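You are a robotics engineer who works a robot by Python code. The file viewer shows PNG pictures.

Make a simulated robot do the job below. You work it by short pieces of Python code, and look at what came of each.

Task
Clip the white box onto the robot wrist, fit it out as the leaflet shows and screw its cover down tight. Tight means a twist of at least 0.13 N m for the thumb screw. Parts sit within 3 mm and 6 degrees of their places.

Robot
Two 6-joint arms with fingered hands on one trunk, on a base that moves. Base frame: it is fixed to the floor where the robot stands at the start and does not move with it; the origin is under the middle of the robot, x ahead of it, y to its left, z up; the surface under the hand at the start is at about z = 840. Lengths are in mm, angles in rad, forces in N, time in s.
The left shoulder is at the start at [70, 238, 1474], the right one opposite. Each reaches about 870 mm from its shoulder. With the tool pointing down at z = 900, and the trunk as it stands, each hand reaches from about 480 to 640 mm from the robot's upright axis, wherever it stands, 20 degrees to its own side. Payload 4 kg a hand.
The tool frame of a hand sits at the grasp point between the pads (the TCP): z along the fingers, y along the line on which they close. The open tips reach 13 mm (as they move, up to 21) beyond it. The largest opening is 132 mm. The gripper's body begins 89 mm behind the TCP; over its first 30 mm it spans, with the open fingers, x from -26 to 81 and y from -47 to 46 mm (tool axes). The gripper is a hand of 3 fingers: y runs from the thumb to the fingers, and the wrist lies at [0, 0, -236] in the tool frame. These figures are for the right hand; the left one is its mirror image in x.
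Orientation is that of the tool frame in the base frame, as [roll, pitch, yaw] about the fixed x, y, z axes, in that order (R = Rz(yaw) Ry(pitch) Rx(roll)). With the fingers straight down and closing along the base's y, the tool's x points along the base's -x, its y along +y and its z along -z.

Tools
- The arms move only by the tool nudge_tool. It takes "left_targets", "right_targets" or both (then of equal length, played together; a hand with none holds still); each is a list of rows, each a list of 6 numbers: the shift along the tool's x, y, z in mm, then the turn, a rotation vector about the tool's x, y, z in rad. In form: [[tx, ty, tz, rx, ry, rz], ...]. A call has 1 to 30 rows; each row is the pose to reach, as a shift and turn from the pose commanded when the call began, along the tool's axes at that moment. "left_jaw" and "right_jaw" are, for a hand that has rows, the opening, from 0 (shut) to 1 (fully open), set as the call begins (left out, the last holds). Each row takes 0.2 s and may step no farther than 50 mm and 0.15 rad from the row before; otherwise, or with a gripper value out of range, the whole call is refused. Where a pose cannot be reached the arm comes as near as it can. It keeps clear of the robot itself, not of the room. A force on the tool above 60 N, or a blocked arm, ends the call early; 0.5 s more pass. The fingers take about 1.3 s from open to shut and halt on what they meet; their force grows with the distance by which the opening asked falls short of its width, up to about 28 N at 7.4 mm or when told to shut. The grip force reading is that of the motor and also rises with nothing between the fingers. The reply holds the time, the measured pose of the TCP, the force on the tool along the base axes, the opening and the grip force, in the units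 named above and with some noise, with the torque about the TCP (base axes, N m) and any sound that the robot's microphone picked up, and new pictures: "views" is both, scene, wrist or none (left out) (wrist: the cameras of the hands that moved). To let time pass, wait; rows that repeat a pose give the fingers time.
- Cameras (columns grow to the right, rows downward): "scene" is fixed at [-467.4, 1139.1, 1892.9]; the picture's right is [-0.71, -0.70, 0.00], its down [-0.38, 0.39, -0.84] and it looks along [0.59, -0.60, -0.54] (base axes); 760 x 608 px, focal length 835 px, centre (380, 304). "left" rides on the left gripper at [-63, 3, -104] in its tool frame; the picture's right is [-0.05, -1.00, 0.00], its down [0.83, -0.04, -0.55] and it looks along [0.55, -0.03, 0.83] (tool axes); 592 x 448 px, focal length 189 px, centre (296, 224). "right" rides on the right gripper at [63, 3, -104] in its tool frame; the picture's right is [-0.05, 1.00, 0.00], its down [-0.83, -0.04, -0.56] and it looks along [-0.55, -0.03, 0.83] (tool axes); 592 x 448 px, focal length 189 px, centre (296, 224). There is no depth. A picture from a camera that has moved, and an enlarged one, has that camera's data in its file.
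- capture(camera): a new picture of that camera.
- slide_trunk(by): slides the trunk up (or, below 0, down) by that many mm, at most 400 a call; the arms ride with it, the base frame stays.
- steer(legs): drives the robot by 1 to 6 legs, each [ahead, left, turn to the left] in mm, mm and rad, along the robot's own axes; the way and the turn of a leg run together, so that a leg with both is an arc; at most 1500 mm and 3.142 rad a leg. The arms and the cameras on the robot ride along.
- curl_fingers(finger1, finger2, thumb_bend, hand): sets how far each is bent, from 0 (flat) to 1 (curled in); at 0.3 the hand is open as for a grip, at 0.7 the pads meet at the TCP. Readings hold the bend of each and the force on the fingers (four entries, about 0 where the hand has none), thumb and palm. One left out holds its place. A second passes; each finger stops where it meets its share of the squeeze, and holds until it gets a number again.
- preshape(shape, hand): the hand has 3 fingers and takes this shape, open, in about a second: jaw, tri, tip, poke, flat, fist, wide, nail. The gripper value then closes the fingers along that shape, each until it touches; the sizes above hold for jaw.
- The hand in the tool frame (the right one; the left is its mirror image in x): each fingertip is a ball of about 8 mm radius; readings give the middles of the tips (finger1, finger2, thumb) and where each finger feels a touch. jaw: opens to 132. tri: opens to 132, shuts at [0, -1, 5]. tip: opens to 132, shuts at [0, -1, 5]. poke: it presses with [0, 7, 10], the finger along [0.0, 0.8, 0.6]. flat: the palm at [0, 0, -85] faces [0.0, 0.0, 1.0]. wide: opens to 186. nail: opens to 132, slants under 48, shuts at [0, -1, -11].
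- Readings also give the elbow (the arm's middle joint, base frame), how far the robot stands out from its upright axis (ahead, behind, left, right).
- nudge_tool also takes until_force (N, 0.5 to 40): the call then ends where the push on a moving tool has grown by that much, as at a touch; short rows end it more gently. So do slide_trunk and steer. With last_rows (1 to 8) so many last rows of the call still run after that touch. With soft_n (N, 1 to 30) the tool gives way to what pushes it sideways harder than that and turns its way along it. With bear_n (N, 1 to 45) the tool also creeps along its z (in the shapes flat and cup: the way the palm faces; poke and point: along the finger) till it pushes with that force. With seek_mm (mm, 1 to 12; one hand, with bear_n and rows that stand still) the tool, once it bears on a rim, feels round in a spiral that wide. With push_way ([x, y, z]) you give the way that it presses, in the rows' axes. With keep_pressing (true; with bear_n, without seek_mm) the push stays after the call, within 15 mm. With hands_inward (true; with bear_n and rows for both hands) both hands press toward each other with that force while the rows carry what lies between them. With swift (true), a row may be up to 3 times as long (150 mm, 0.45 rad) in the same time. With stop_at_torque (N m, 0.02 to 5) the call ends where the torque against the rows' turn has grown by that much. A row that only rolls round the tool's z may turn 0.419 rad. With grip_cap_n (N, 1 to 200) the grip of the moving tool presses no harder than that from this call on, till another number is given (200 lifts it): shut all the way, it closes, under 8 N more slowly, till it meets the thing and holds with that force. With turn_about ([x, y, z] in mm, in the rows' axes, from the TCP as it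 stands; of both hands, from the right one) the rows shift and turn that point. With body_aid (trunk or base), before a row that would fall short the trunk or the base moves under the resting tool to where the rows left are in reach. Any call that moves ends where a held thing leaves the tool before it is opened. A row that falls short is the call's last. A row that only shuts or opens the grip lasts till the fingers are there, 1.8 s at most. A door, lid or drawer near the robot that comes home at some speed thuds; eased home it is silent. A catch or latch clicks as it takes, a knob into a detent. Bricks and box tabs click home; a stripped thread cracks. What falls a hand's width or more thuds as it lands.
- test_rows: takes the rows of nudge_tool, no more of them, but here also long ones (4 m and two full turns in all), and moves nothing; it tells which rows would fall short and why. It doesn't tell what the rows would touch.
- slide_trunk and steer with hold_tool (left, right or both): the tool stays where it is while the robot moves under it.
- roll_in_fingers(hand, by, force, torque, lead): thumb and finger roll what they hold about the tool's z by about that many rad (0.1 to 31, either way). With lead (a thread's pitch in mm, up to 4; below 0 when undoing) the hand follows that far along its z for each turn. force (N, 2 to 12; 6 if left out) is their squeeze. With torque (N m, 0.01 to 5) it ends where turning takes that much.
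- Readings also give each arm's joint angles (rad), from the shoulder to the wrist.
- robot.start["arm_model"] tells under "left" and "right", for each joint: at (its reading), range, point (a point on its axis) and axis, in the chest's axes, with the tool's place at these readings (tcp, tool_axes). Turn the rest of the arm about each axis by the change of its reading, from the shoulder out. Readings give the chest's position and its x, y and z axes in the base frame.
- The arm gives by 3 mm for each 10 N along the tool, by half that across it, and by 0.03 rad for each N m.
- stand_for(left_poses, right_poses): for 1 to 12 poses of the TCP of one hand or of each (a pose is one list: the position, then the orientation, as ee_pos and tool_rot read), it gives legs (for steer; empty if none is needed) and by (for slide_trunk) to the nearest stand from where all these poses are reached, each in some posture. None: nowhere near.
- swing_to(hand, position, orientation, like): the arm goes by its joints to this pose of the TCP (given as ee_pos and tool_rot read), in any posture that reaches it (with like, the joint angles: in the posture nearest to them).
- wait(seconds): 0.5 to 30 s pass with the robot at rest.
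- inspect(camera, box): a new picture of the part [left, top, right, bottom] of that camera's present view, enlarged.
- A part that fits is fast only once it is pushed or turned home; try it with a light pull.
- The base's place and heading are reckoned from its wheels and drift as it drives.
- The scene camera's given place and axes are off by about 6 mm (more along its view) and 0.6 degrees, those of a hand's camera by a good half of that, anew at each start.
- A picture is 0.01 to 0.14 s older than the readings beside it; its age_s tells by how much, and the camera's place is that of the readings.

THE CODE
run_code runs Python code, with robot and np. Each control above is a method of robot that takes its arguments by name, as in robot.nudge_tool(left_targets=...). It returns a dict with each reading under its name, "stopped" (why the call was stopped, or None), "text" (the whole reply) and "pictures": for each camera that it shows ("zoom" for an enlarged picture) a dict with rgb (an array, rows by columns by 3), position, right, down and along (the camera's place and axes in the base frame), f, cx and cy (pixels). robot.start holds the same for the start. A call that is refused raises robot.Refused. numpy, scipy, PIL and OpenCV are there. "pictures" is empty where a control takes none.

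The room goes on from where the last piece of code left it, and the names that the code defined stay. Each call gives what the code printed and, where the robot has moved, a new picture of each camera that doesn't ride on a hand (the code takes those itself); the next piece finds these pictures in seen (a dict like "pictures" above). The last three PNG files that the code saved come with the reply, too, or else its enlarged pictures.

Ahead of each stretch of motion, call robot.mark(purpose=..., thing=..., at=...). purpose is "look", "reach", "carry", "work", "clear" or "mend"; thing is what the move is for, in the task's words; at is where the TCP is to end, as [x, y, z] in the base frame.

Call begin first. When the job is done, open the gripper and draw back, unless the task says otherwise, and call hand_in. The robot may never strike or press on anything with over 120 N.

Request:
begin()

```text
The code runs in /workdir/runs/start0.
t: 0.0
left_ee_pos: [405.5, 358.1, 1218.6]
left_tool_rot: [-3.14, -0.001, 3.14]
left_wrist_force: [-0.5, -0.4, -0.7]
left_moment: [0.03, 0.01, 0.0]
left_grip_width: 131.8
left_finger_force: 0.0
left_shape: jaw
left_bend: [0.3, 0.3, 0.3]
left_finger forces: [0.1, 0.0, 0.1, 0.0, 0.0, 0.0]
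left_fingertips: [[-11.8, 74.3, 5.4], [11.0, 74.6, 4.8], [-0.2, -74.8, 3.5]]
left_joint angles: [-0.426, 2.37, 0.0, 2.159, -1.114, 0.785, -0.991]
left_elbow: [193.3, 460.4, 1674.9]
right_ee_pos: [637.1, -43.8, 1089.1]
right_tool_rot: [-3.141, -0.002, 3.14]
right_wrist_force: [0.3, 0.4, -0.3]
right_moment: [-0.02, 0.0, 0.02]
right_grip_width: 131.9
right_finger_force: 0.0
right_shape: jaw
right_bend: [0.3, 0.3, 0.3]
right_finger forces: [0.0, 0.1, 0.0, 0.1, 0.0, 0.1]
right_fingertips: [[12.3, 74.0, 5.9], [-11.8, 74.3, 4.5], [-0.2, -74.8, 4.6]]
right_joint angles: [0.927, -0.344, 0.0, 0.747, -0.206, -1.698, -1.318]
right_elbow: [328.2, -129.9, 1317.4]
trunk travel left (down, up): [-919.0, 21.0]
robot x, y, heading: [0.5, 0.4, 0.0]
stands out: [683.0, 235.0, 542.0, 306.0]
chest position: [4.0, 1.9, 1473.4]
chest axes: [[1.0, 0.0, -0.0029], [0.0, 1.0, -0.0013], [0.0029, 0.0013, 1.0]]
at 0 s; pictures: scene
```

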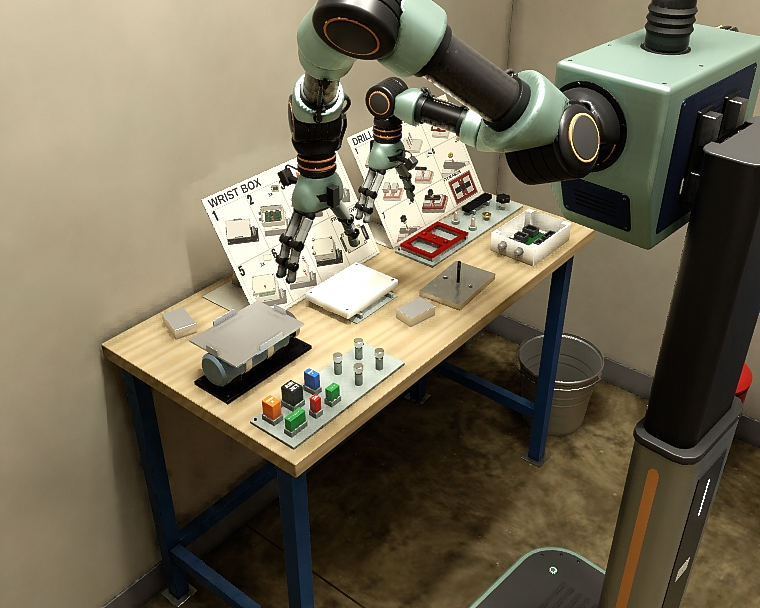

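```python
from PIL import Image
import json
print(robot.start.keys())
print(robot.start['arm_model'])
def save(p,name,scale=1):
    im=Image.fromarray(p['rgb'])
    if scale!=1: im=im.resize((int(im.width*scale),int(im.height*scale)),Image.LANCZOS)
    im.save(name)
r=robot.capture(camera='left'); L0=r['pictures']['left']; save(L0,'l.png',2)
r=robot.capture(camera='right'); R0=r['pictures']['right']; save(R0,'r.png',2)
r=robot.inspect(camera='scene',box=[190,140,400,320]); save(r['pictures']['zoom'],'z.png')
print({k:v for k,v in r['pictures']['zoom'].items() if k!='rgb'}, r['pictures']['zoom']['rgb'].shape)
```

```text
dict_keys(['stopped', 'text', 't', 'left_ee_pos', 'left_tool_rot', 'left_wrist_force', 'left_moment', 'left_grip_width', 'left_finger_force', 'left_shape', 'left_bend', 'left_finger forces', 'left_fingertips', 'left_joint angles', 'left_elbow', 'right_ee_pos', 'right_tool_rot', 'right_wrist_force', 'right_moment', 'right_grip_width', 'right_finger_force', 'right_shape', 'right_bend', 'right_finger forces', 'right_fingertips', 'right_joint angles', 'right_elbow', 'trunk travel left (down, up)', 'robot x, y, heading', 'stands out', 'chest position', 'chest axes', 'pictures', 'arm_model'])
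{'left': {'at': [-0.42516, 2.37033, 0.0, 2.15967, -1.11282, 0.78557, -0.99205], 'range': [[-1.15192, 2.96706], [-0.40143, 2.56563], [0.0, 0.0], [0.03491, 2.51327], [-2.86234, 2.86234], [-2.00713, 2.00713], [-3.00197, 3.00197]], 'point': [[65.7, 166.0, 0.8], [65.7, 235.8, 0.9], [94.0, 302.8, 63.9], [187.2, 459.0, 198.6], [269.8, 437.3, 137.0], [397.5, 354.5, -14.2], [397.7, 354.6, -69.2]], 'axis': [[0.0, -1.0, -0.0013], [0.9121, 0.0005, -0.4099], [0.0, 0.0, 0.0], [-0.2857, 0.7179, -0.6349], [-0.5953, 0.3862, 0.7046], [0.5473, 0.8369, 0.0036], [-0.0049, -0.0012, 1.0]], 'slides': [False, False, False, False, False, False, False], 'tcp': [398.6, 354.8, -250.5], 'tool_axes': [[-1.0, 0.0003, -0.0049], [0.0003, 1.0, 0.0012], [0.0049, 0.0012, -1.0]]}, 'right': {'at': [0.92625, -0.34383, 0.0, 0.747, -0.20543, -1.69751, -1.31825], 'range': [[-1.15192, 2.96706], [-0.40143, 2.56563], [0.0, 0.0], [0.03491, 2.51327], [-2.86234, 2.86234], [-2.00713, 2.00713], [-3.00197, 3.00197]], 'point': [[65.7, -169.7, 0.4], [65.7, -239.5, 0.3], [138.2, -207.0, -53.8], [325.4, -131.3, -156.2], [424.5, -99.4, -172.0], [630.4, -46.4, -143.8], [630.7, -46.3, -198.8]], 'axis': [[0.0, -1.0, -0.0013], [-0.5985, 0.001, -0.8012], [0.0, 0.0, 0.0], [0.2701, -0.9412, -0.2029], [0.96, 0.2472, 0.1312], [0.2494, -0.9684, -0.0006], [0.0045, 0.0018, -1.0]], 'slides': [False, False, False, False, False, False, False], 'tcp': [631.5, -46.0, -380.2], 'tool_axes': [[-1.0, 0.0005, -0.0045], [0.0005, 1.0, 0.0018], [0.0045, 0.0018, -1.0]]}}
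{'position': array([-467.4, 1139.1, 1892.9]), 'right': array([-0.7123, -0.7019,  0.    ]), 'down': array([-0.3824,  0.3881, -0.8385]), 'along': array([ 0.5886, -0.5973, -0.5449]), 'f': 2821.2, 'cx': 667.1, 'cy': 554.0, 'age_s': 0.028} (608, 760, 3)
at 0 s; pictures: l.png, r.png, z.png
```

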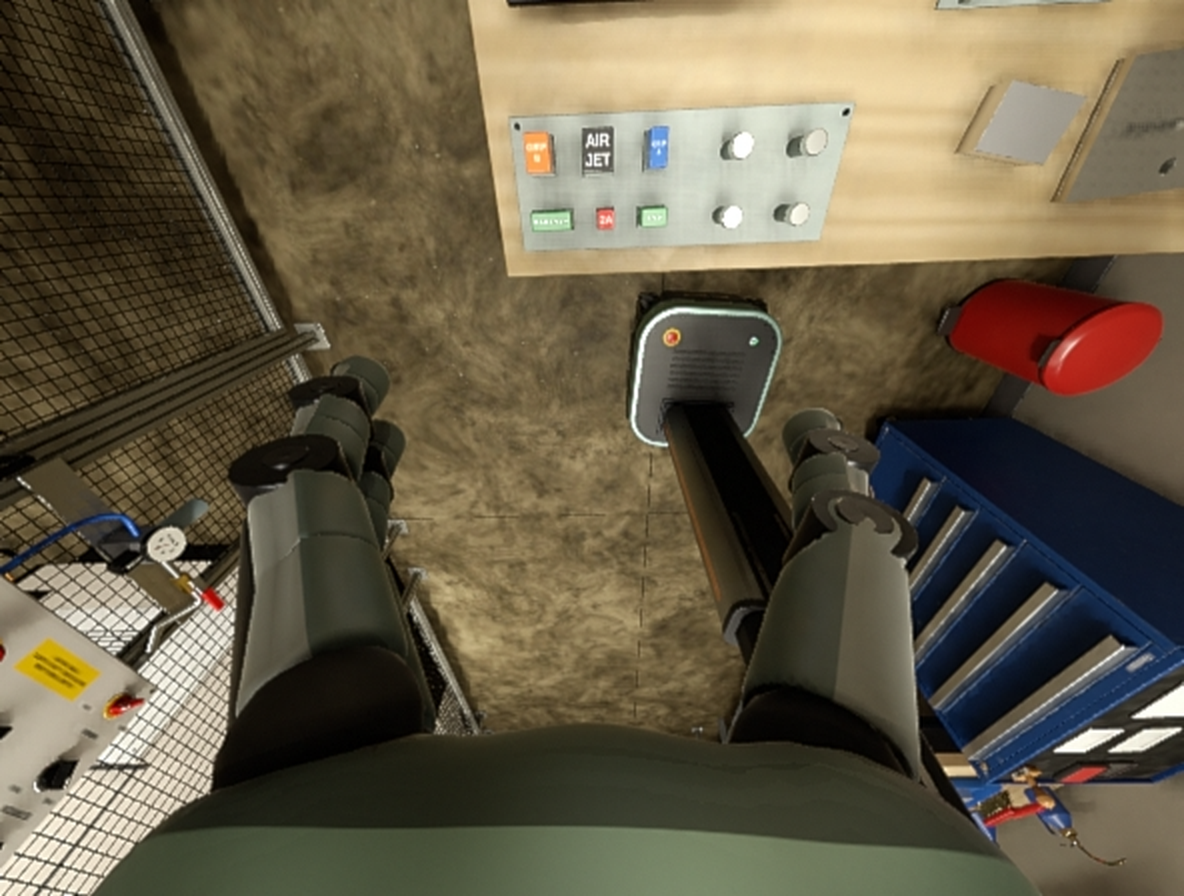

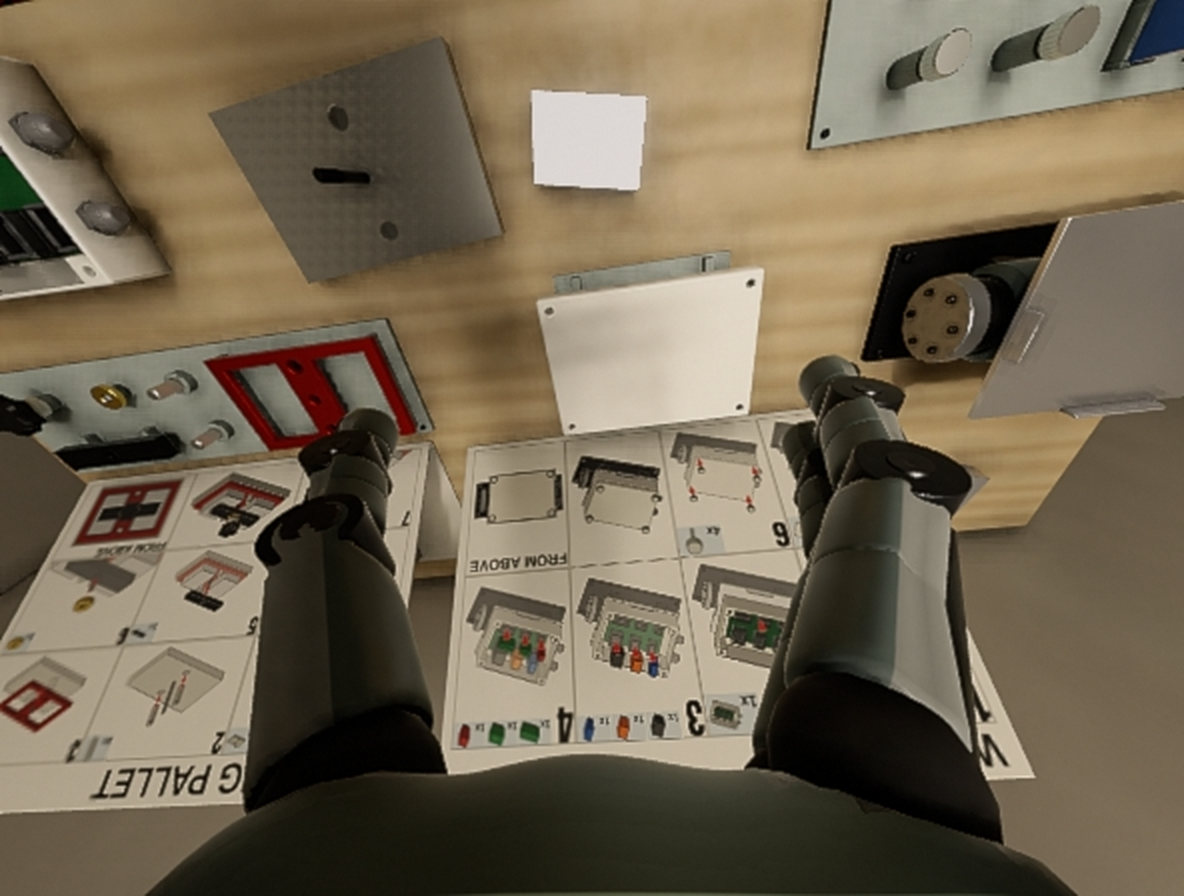

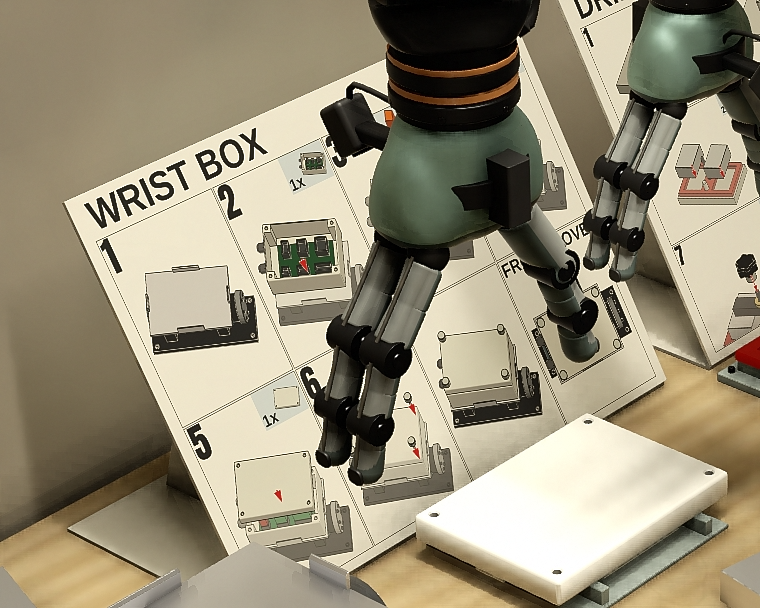

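```python
def insp(cam,box,name=None,rot=0,scale=1):
    r=robot.inspect(camera=cam,box=list(box)); p=r['pictures']['zoom']
    if name:
        im=Image.fromarray(p['rgb'])
        if rot: im=im.rotate(rot,expand=True)
        if scale!=1: im=im.resize((int(im.width*scale),int(im.height*scale)),Image.LANCZOS)
        im.save(name)
    return p
insp('right',[225,280,300,380],'a.png',180,2)
insp('right',[278,275,360,380],'b.png',180,2)
insp('right',[225,200,410,300],'c.png',180,2)
```

```text
at 0 s; pictures: a.png, b.png, c.png
```

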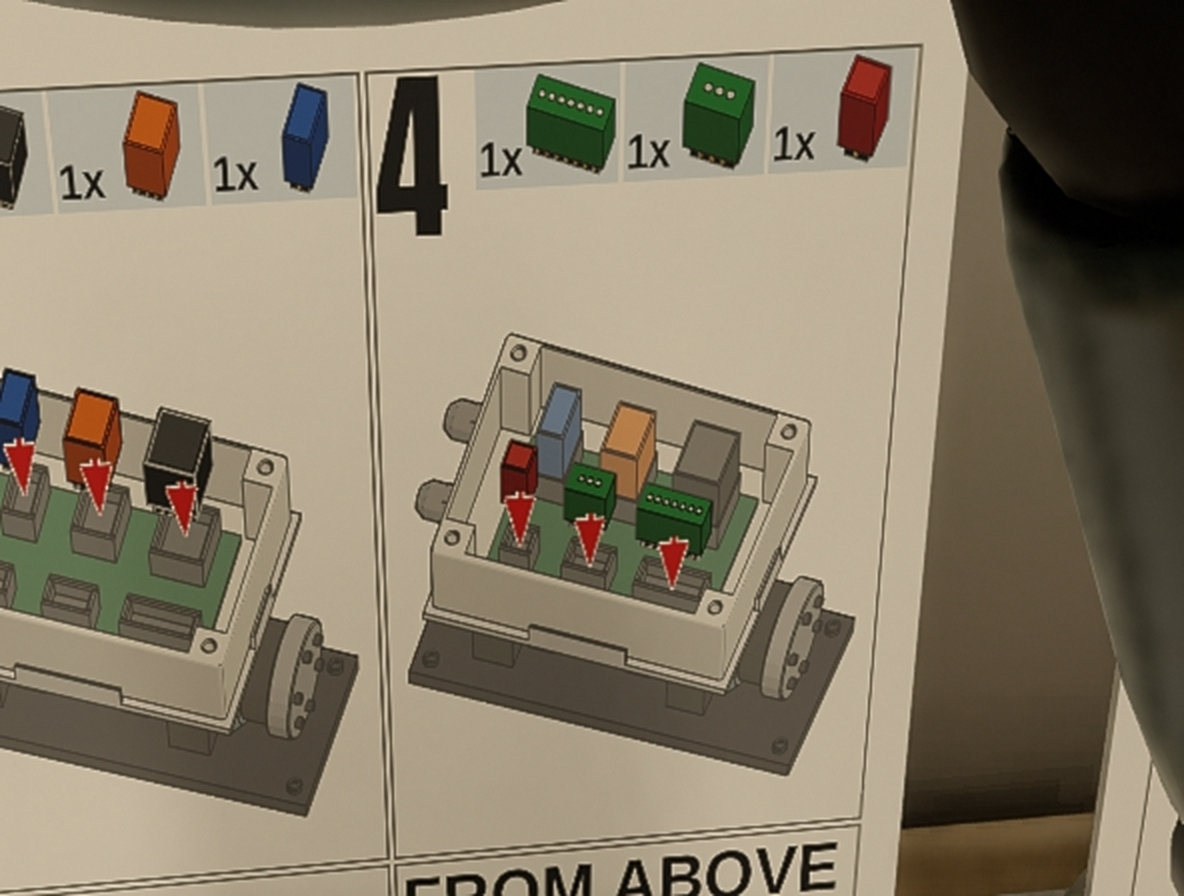

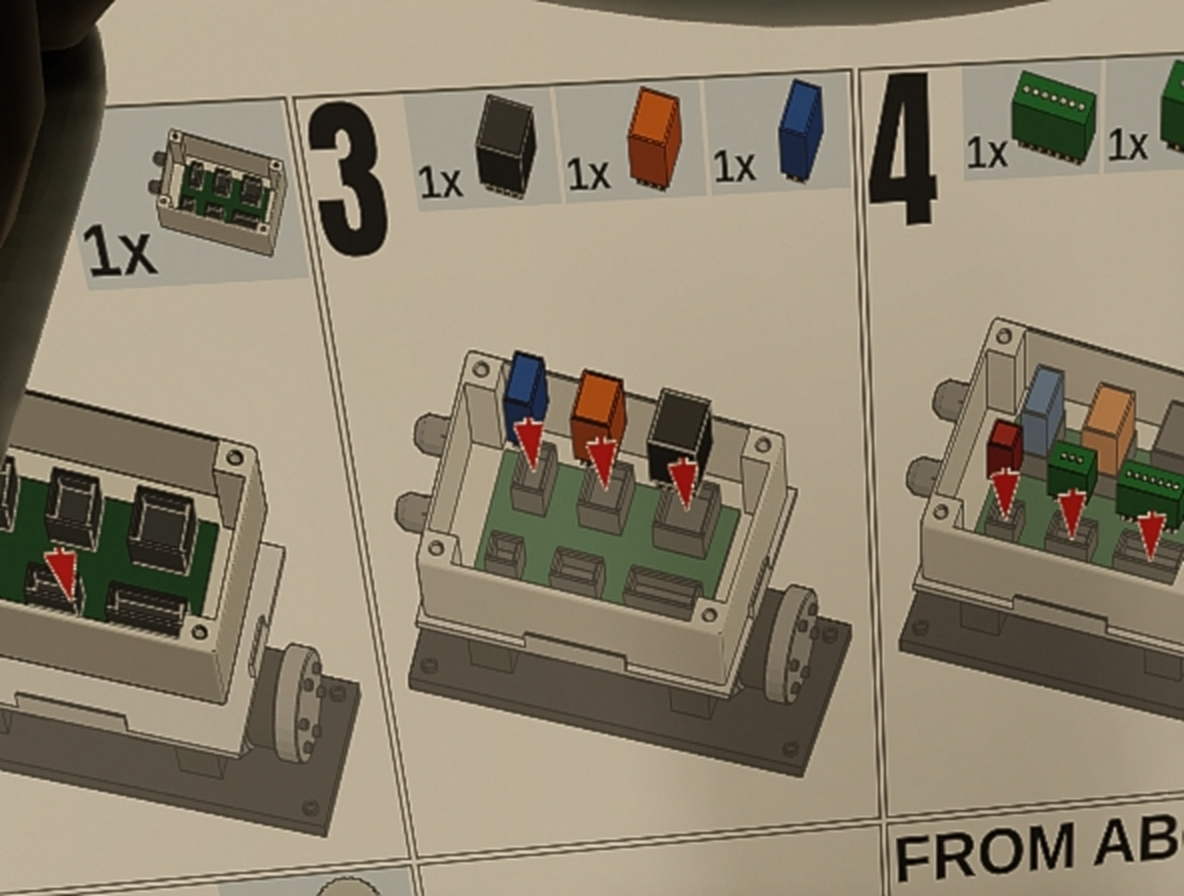

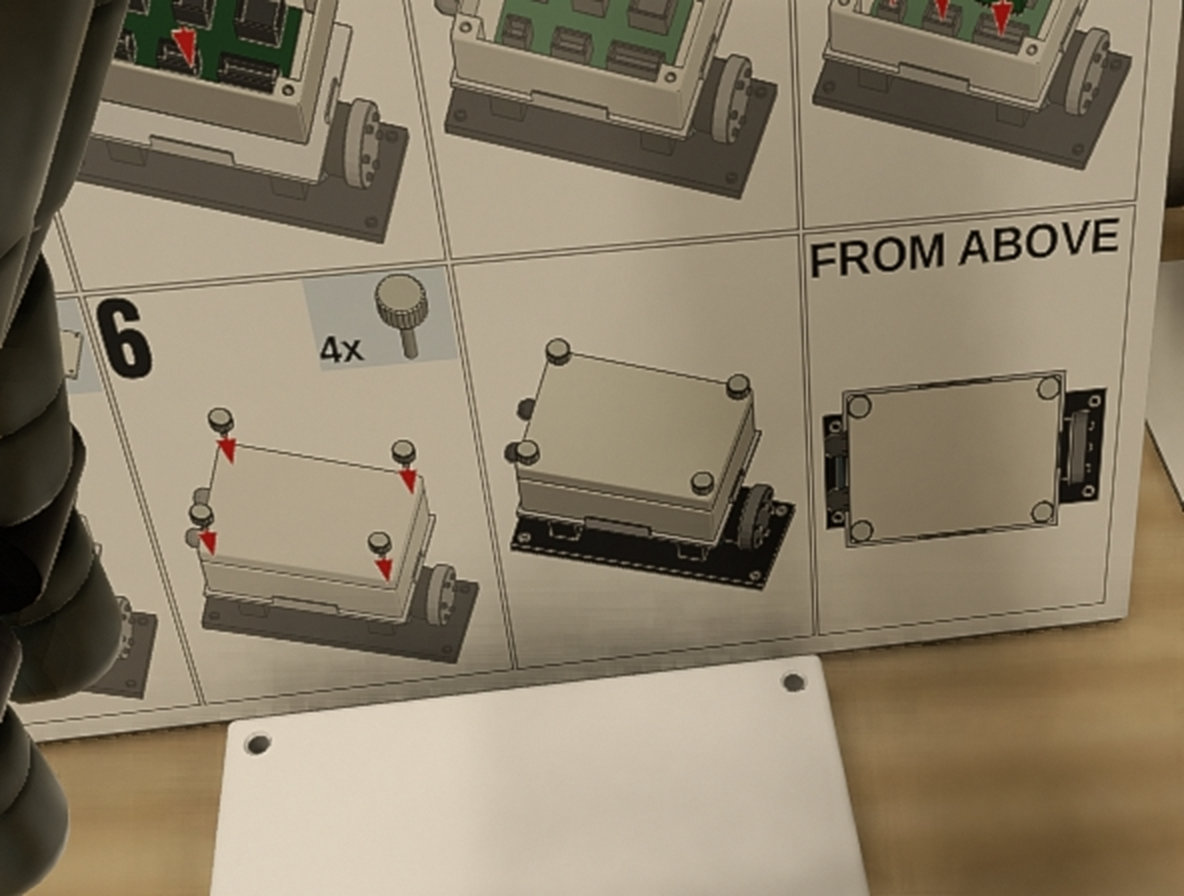

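```python
Zw=insp('scene',[185,290,325,410],'a.png',0,1.6)
Zb=insp('scene',[480,195,590,280],'b.png',0,1.6)
Zp=insp('scene',[240,325,410,455],'c.png',0,1.6)
```

```text
at 0 s; pictures: a.png, b.png, c.png
```

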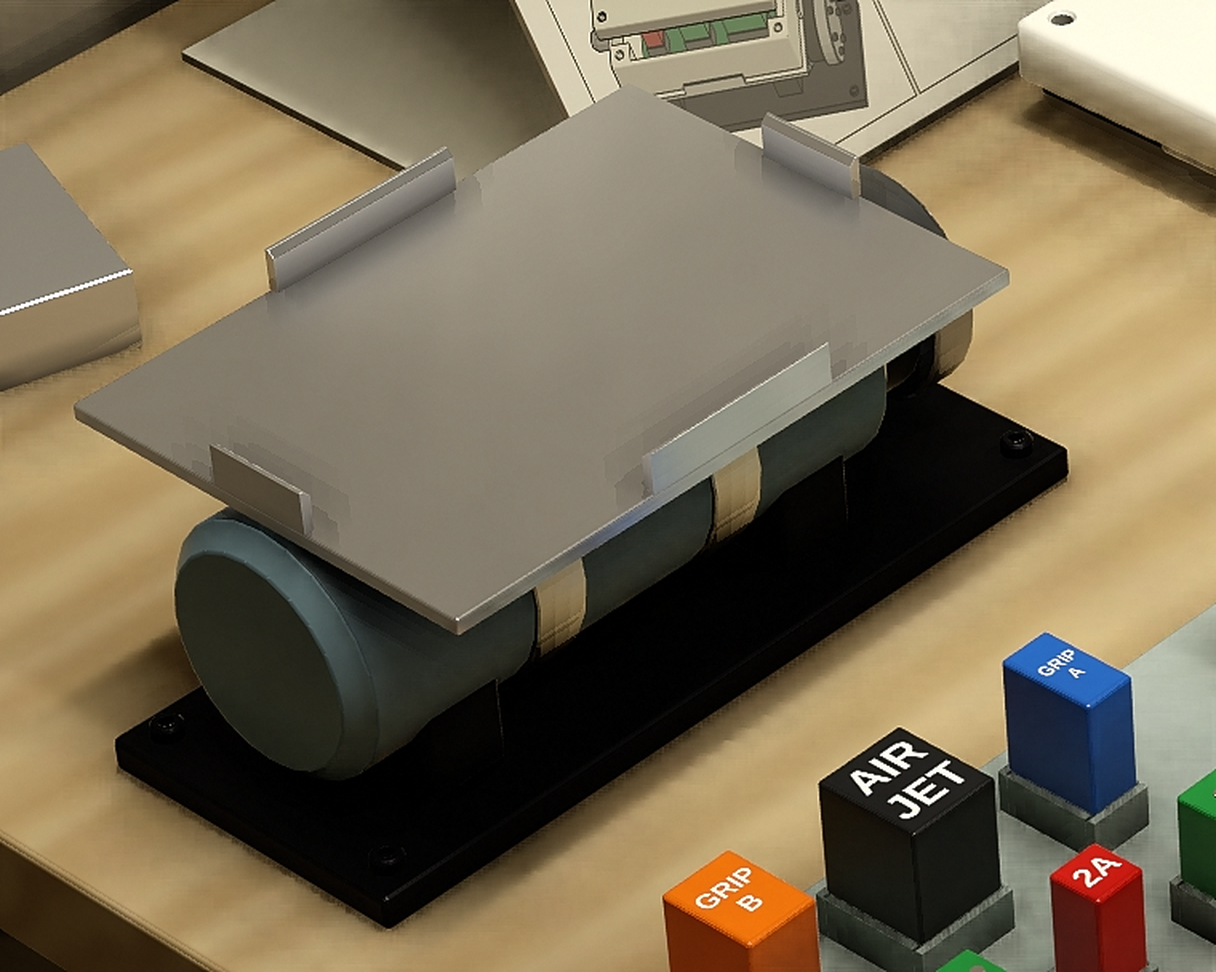

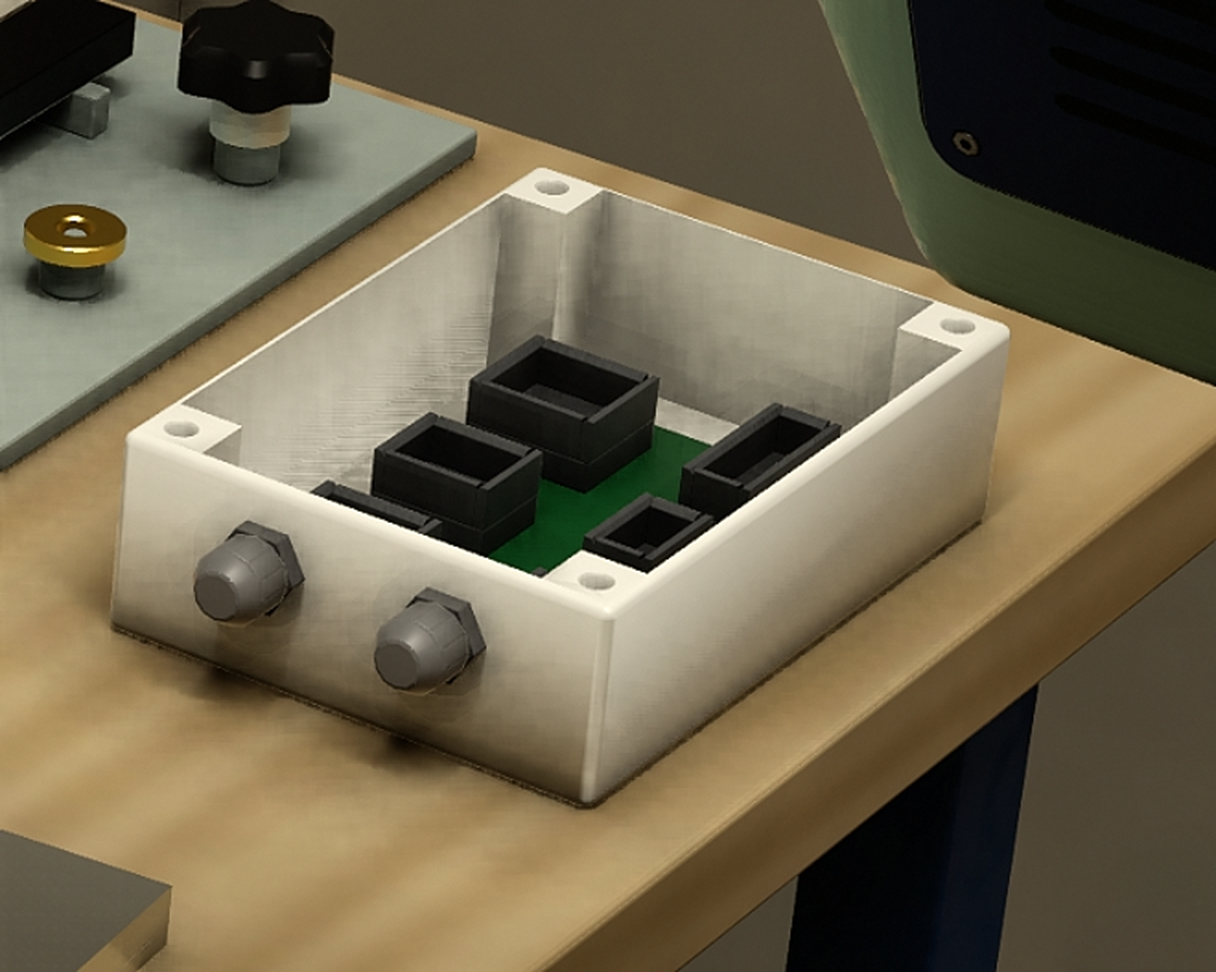

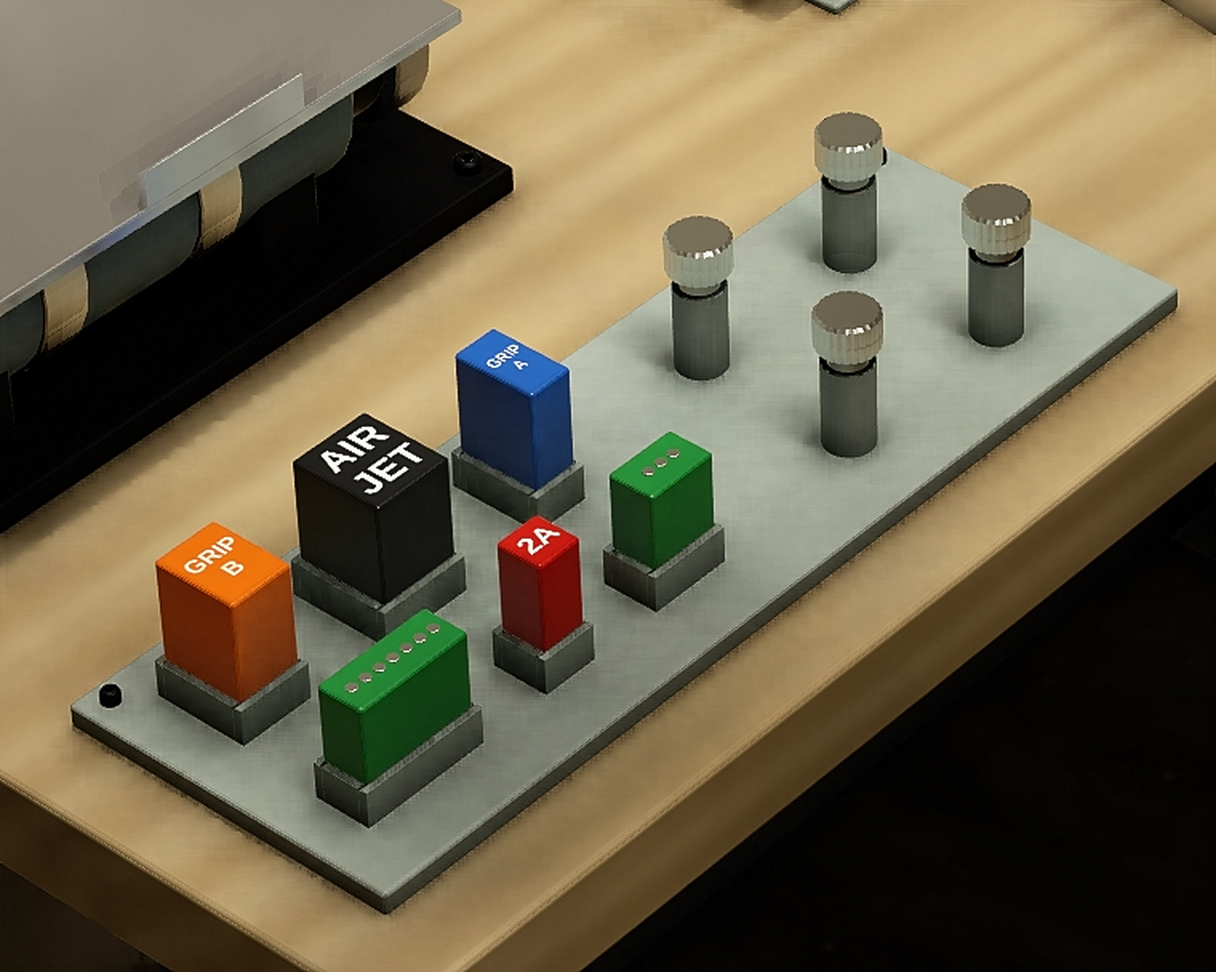

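```python
Zc=insp('scene',[295,250,410,335],'a.png',0,1.6)
ZLp=insp('left',[245,40,435,140],'b.png',0,2)
ZRw=insp('right',[420,85,592,225],'c.png',0,2)
for p in (Zw,Zb,Zp,Zc,ZLp,ZRw,L0,R0): print({k:v for k,v in p.items() if k!='rgb'}, p['rgb'].shape)
```

```text
{'position': array([-467.4, 1139.1, 1892.9]), 'right': array([-0.7123, -0.7019,  0.    ]), 'down': array([-0.3824,  0.3881, -0.8385]), 'along': array([ 0.5886, -0.5973, -0.5449]), 'f': 4231.8, 'cx': 1013.3, 'cy': 70.9, 'age_s': 0.028} (608, 760, 3)
{'position': array([-467.4, 1139.1, 1892.9]), 'right': array([-0.7123, -0.7019,  0.    ]), 'down': array([-0.3824,  0.3881, -0.8385]), 'along': array([ 0.5886, -0.5973, -0.5449]), 'f': 5770.7, 'cx': -690.9, 'cy': 763.5, 'age_s': 0.028} (608, 760, 3)
{'position': array([-467.4, 1139.1, 1892.9]), 'right': array([-0.7123, -0.7019,  0.    ]), 'down': array([-0.3824,  0.3881, -0.8385]), 'along': array([ 0.5886, -0.5973, -0.5449]), 'f': 3734.0, 'cx': 625.9, 'cy': -80.5, 'age_s': 0.028} (608, 760, 3)
{'position': array([-467.4, 1139.1, 1892.9]), 'right': array([-0.7123, -0.7019,  0.    ]), 'down': array([-0.3824,  0.3881, -0.8385]), 'along': array([ 0.5886, -0.5973, -0.5449]), 'f': 5519.8, 'cx': 561.7, 'cy': 380.0, 'age_s': 0.028} (608, 760, 3)
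{'position': array([ 469.7,  360. , 1320.5]), 'right': array([ 0.0526, -0.9987,  0.0022]), 'down': array([-0.8299, -0.0424,  0.5562]), 'along': array([-0.5554, -0.031 , -0.831 ]), 'f': 588.4, 'cx': 158.9, 'cy': 641.5, 'age_s': 0.044} (448, 592, 3)
{'position': array([ 574.2,  -40. , 1193.8]), 'right': array([ 5.380e-02,  9.985e-01, -4.000e-04]), 'down': array([ 0.8312, -0.0446,  0.5541]), 'along': array([ 0.5533, -0.0301, -0.8325]), 'f': 604.4, 'cx': -355.2, 'cy': 444.8, 'age_s': 0.051} (448, 592, 3)
{'position': array([ 469.7,  360. , 1320.5]), 'right': array([ 0.0526, -0.9987,  0.0022]), 'down': array([-0.8299, -0.0424,  0.5562]), 'along': array([-0.5554, -0.031 , -0.831 ]), 'f': 188.9, 'cx': 296.0, 'cy': 224.0, 'age_s': 0.044} (448, 592, 3)
{'position': array([ 574.2,  -40. , 1193.8]), 'right': array([ 5.380e-02,  9.985e-01, -4.000e-04]), 'down': array([ 0.8312, -0.0446,  0.5541]), 'along': array([ 0.5533, -0.0301, -0.8325]), 'f': 188.9, 'cx': 296.0, 'cy': 224.0, 'age_s': 0.051} (448, 592, 3)
at 0 s; pictures: a.png, b.png, c.png
```

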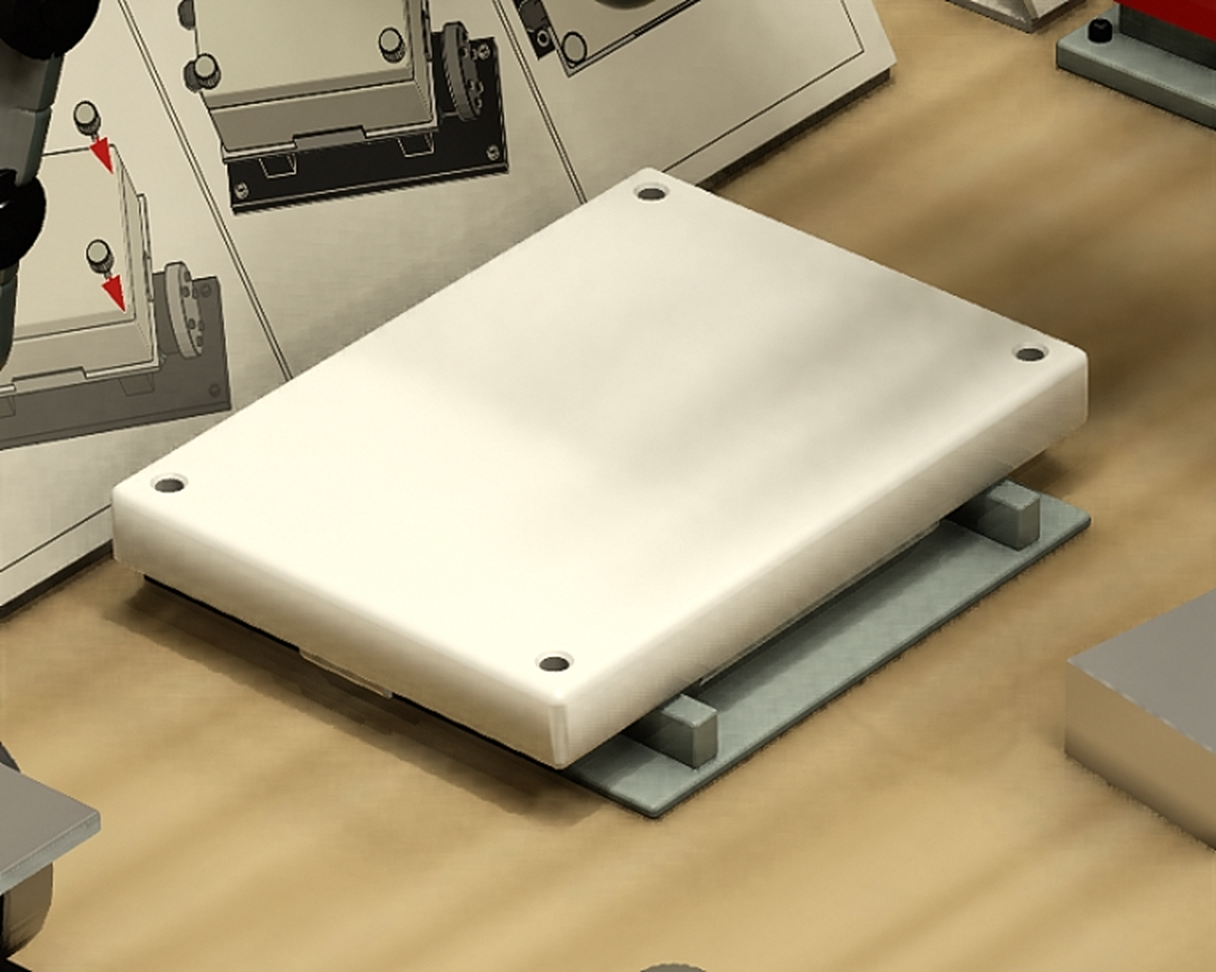

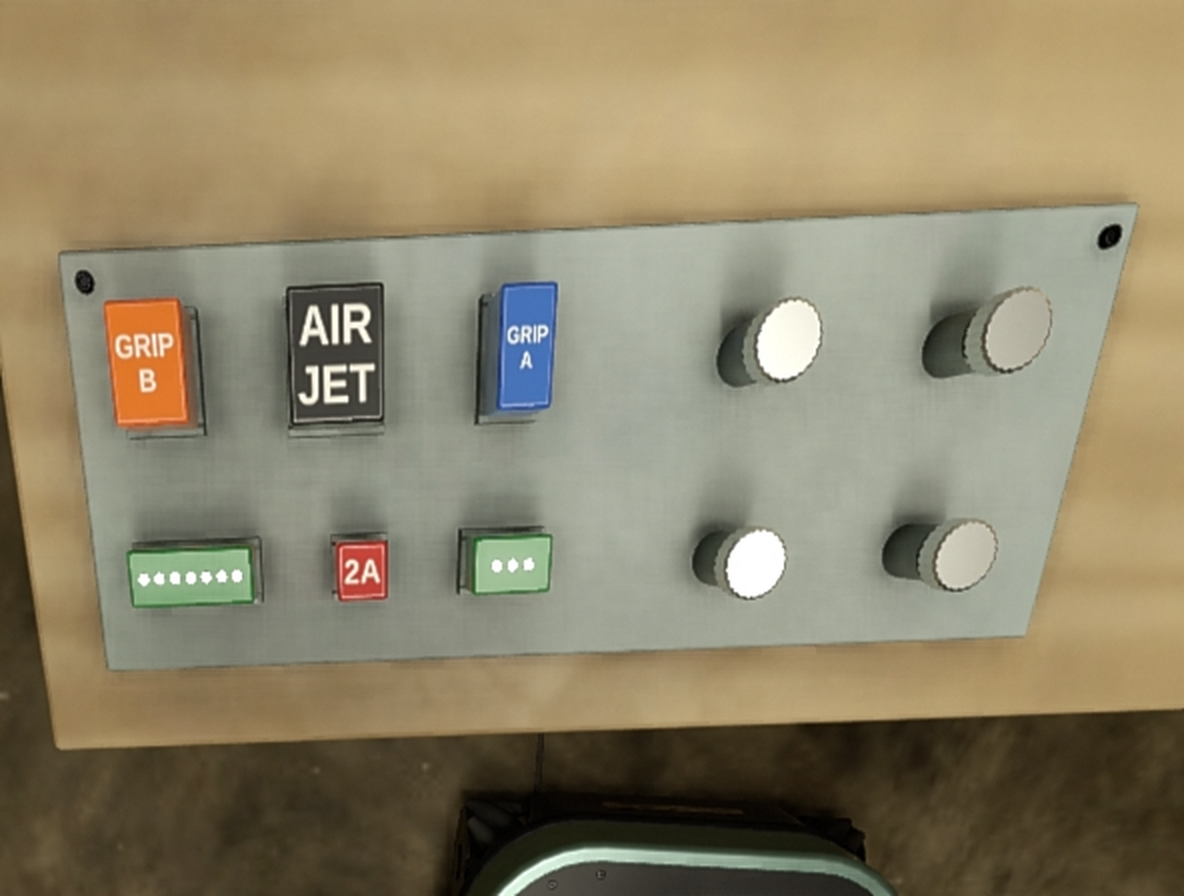

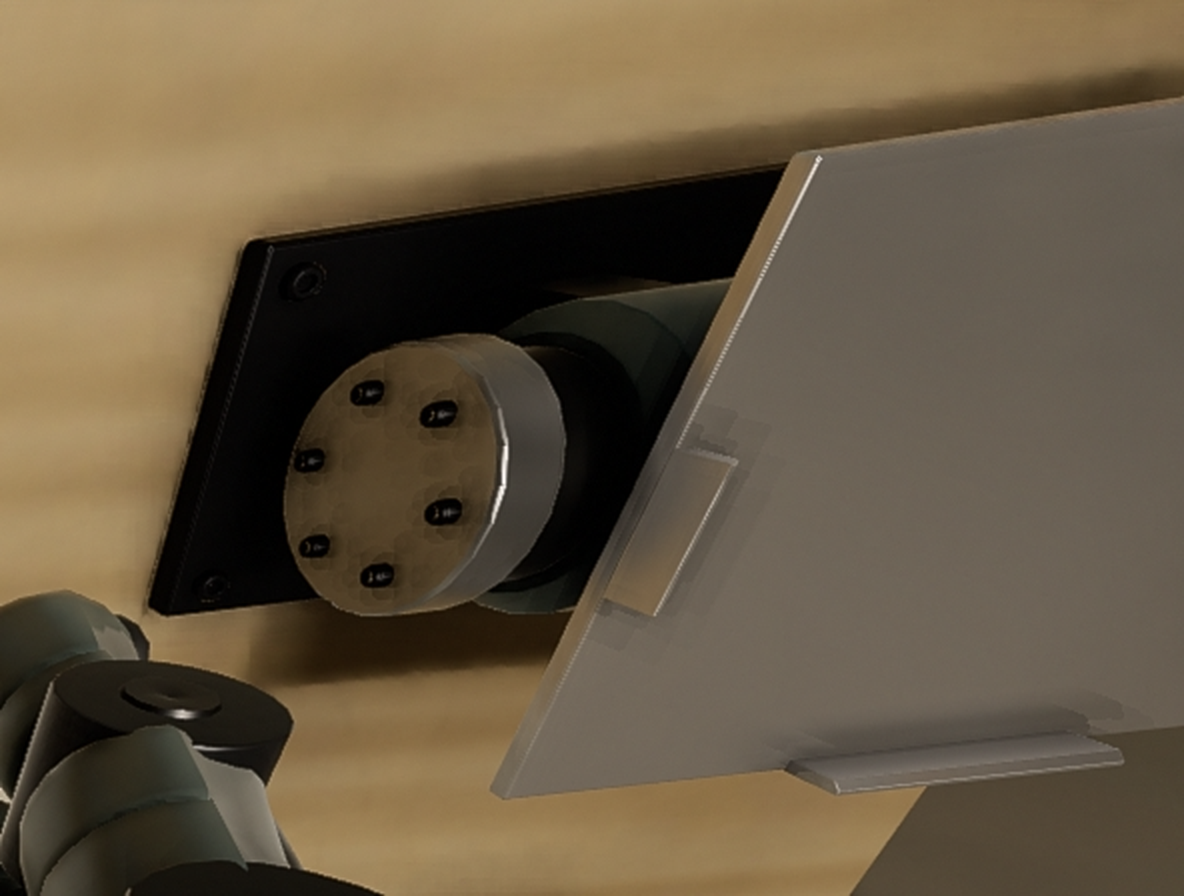

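```python
def ray(p,u,v,s=1):
    d=p['along']+p['right']*(u/s-p['cx'])/p['f']+p['down']*(v/s-p['cy'])/p['f']
    return np.array(p['position'],float),d/np.linalg.norm(d)
def onz(p,u,v,z,s=1):
    o,d=ray(p,u,v,s); return o+d*(z-o[2])/d[2]
def proj(p,X,s=1):
    X=np.asarray(X,float)-p['position']; 
    return np.stack([(p['cx']+p['f']*(X@p['right'])/(X@p['along']))*s,(p['cy']+p['f']*(X@p['down'])/(X@p['along']))*s],-1)
def tri(*rays):
    A=np.zeros((3,3));b=np.zeros(3)
    for o,d in rays:
        M=np.eye(3)-np.outer(d,d);A+=M;b+=M@o
    X=np.linalg.solve(A,b)
    return X,[float(np.linalg.norm((np.eye(3)-np.outer(d,d))@(X-o)).round(1)) for o,d in rays]
np.set_printoptions(precision=2,suppress=True,linewidth=160)
print('plate bolt R',tri(ray(ZLp,1109,237,2),ray(R0,825,134,2)))
print('screw far right',tri(ray(ZLp,1017,329,2),ray(R0,952,52,2),ray(Zp,848,131,1.6)))
print('screw far left',tri(ray(ZLp,789,339,2),ray(R0,1080,28,2),ray(Zp,698,236,1.6)))
print('plate bolt L',tri(ray(ZLp,84,282,2),ray(Zp,110,690,1.6)))
print('wrist plate near right',tri(ray(ZRw,820,156,2),ray(Zw,1008,272,1.6)))
print('wrist plate far right',tri(ray(ZRw,505,797,2),ray(Zw,626,86,1.6)))
for a,b in [((549,311),(1030,352)),((751,283),(553,661)),((739,407),(169,483)),((572,427),(651,190))]:
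    print('cover hole',tri(ray(R0,*a,2),ray(Zc,*b,1.6)))
print('box hole',tri(ray(R0,90,272,2),ray(Zb,180,428,1.6)))
print('box corner',tri(ray(R0,171,273,2),ray(Zb,112,628,1.6)))
```

```text
plate bolt R (array([546.67, 124.67, 851.87]), [0.1, 0.1])
screw far right (array([524.73, 170.6 , 900.31]), [7.5, 10.4, 17.1])
screw far left (array([518.9 , 234.7 , 899.99]), [8.0, 9.6, 16.9])
plate bolt L (array([528.7 , 442.09, 858.11]), [13.4, 13.4])
wrist plate near right (array([609.64, 249.94, 935.21]), [11.7, 11.7])
wrist plate far right (array([749.16, 263.43, 931.59]), [10.8, 10.8])
cover hole (array([660.2 , -68.36, 884.22]), [15.7, 15.7])
cover hole (array([649.1 ,  89.65, 878.02]), [14.4, 14.4])
cover hole (array([762.96,  98.84, 872.32]), [13.8, 13.8])
cover hole (array([777.05, -63.16, 873.55]), [15.5, 15.5])
box hole (array([ 597.67, -351.52,  932.13]), [5.9, 5.9])
box corner (array([ 607.59, -350.79,  879.99]), [9.2, 9.2])
at 0 s; pictures: none, as the robot has not moved
```

```python
ZRc=insp('right',[262,115,392,225],'a.png',0,2)
ZRb=insp('right',[0,20,150,160],'b.png',0,2)
ZRp=insp('right',[395,0,592,100],'c.png',0,2)
```

```text
at 0 s; pictures: a.png, b.png, c.png
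```

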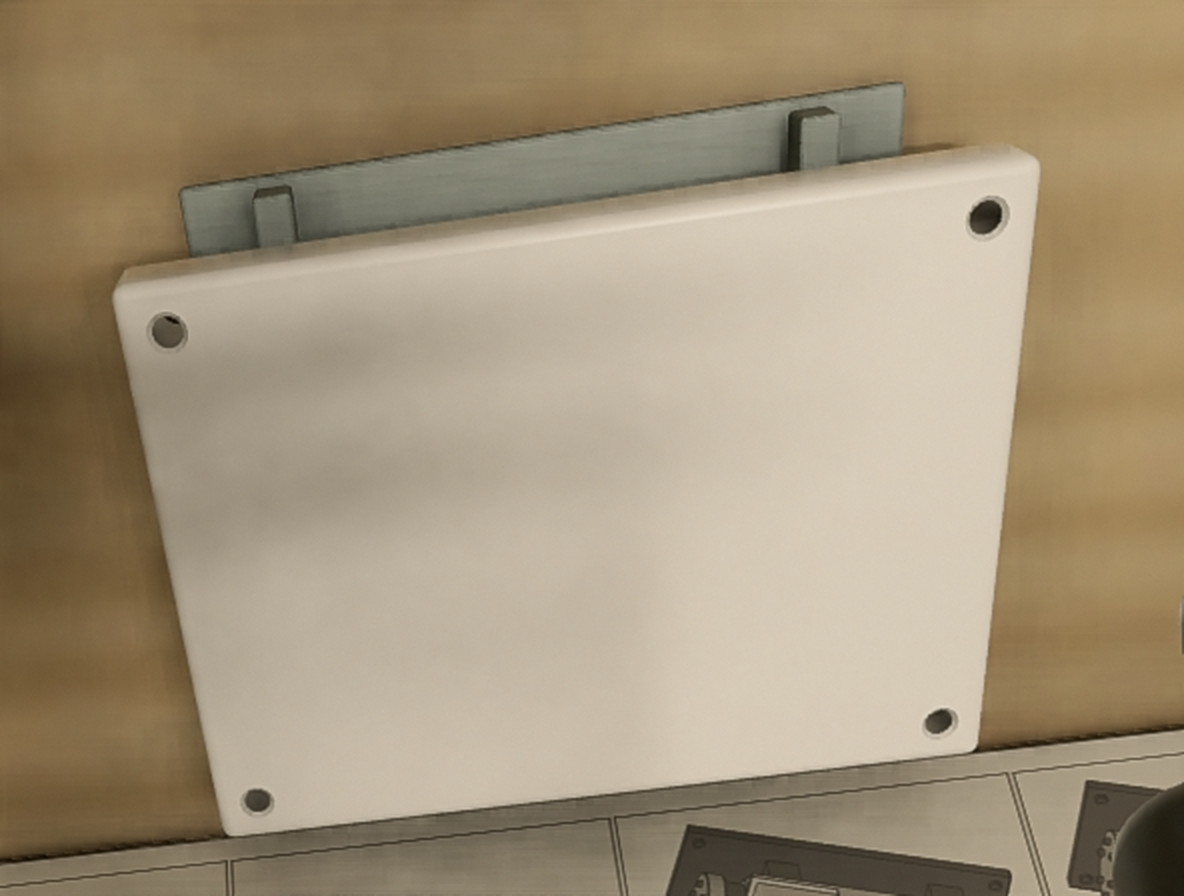

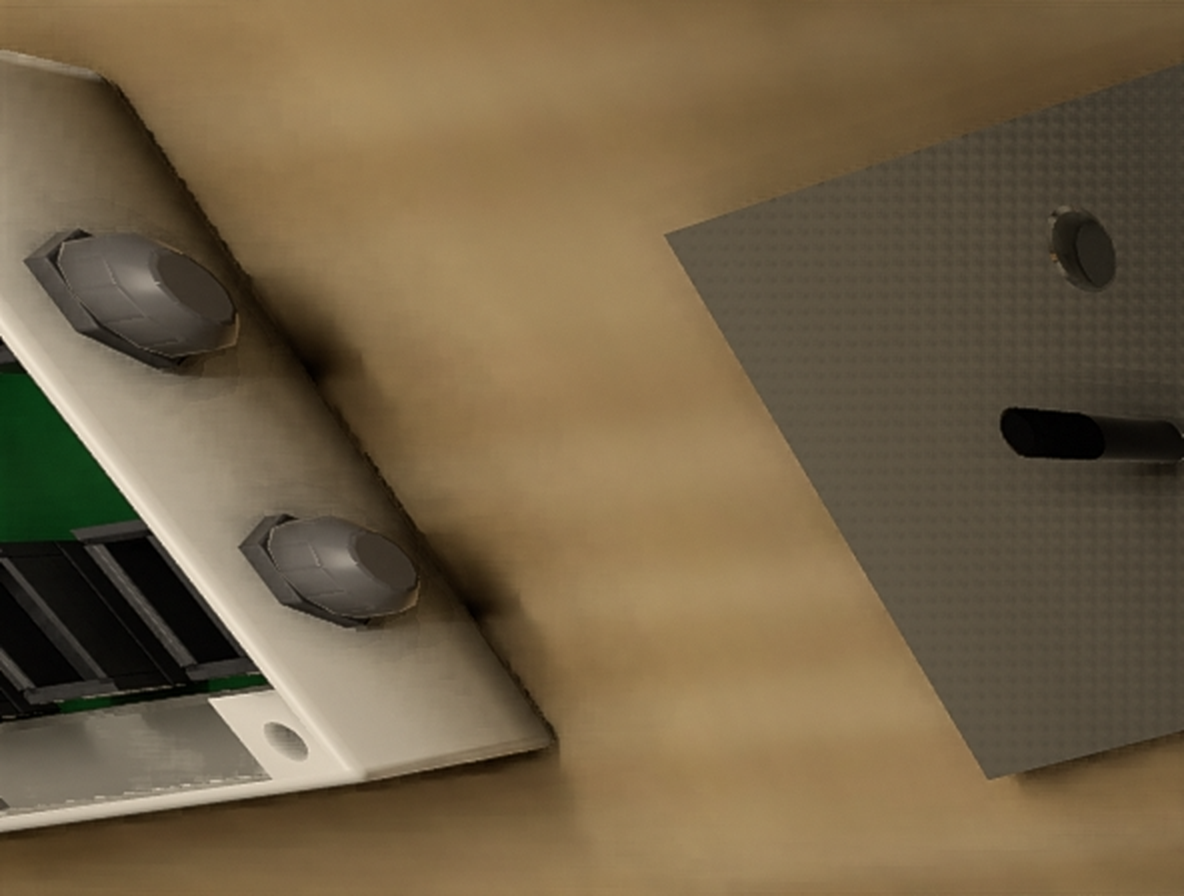

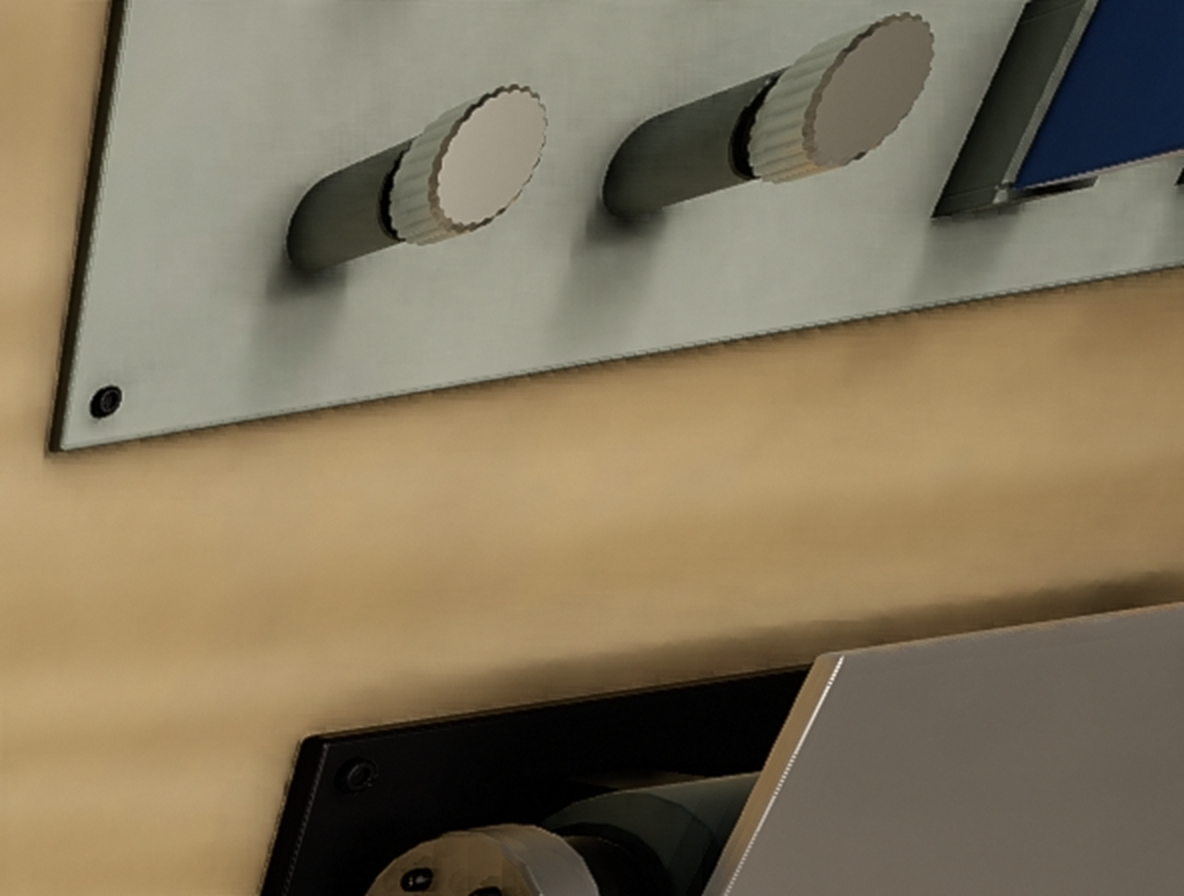

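```python
Zh=insp('scene',[265,160,425,290],'a.png',0,1.6)
Zm=insp('scene',[385,215,515,330],'b.png',0,1.6)
ZLm=insp('left',[460,0,592,130],'c.png',0,2)
```

```text
at 0 s; pictures: a.png, b.png, c.png
```

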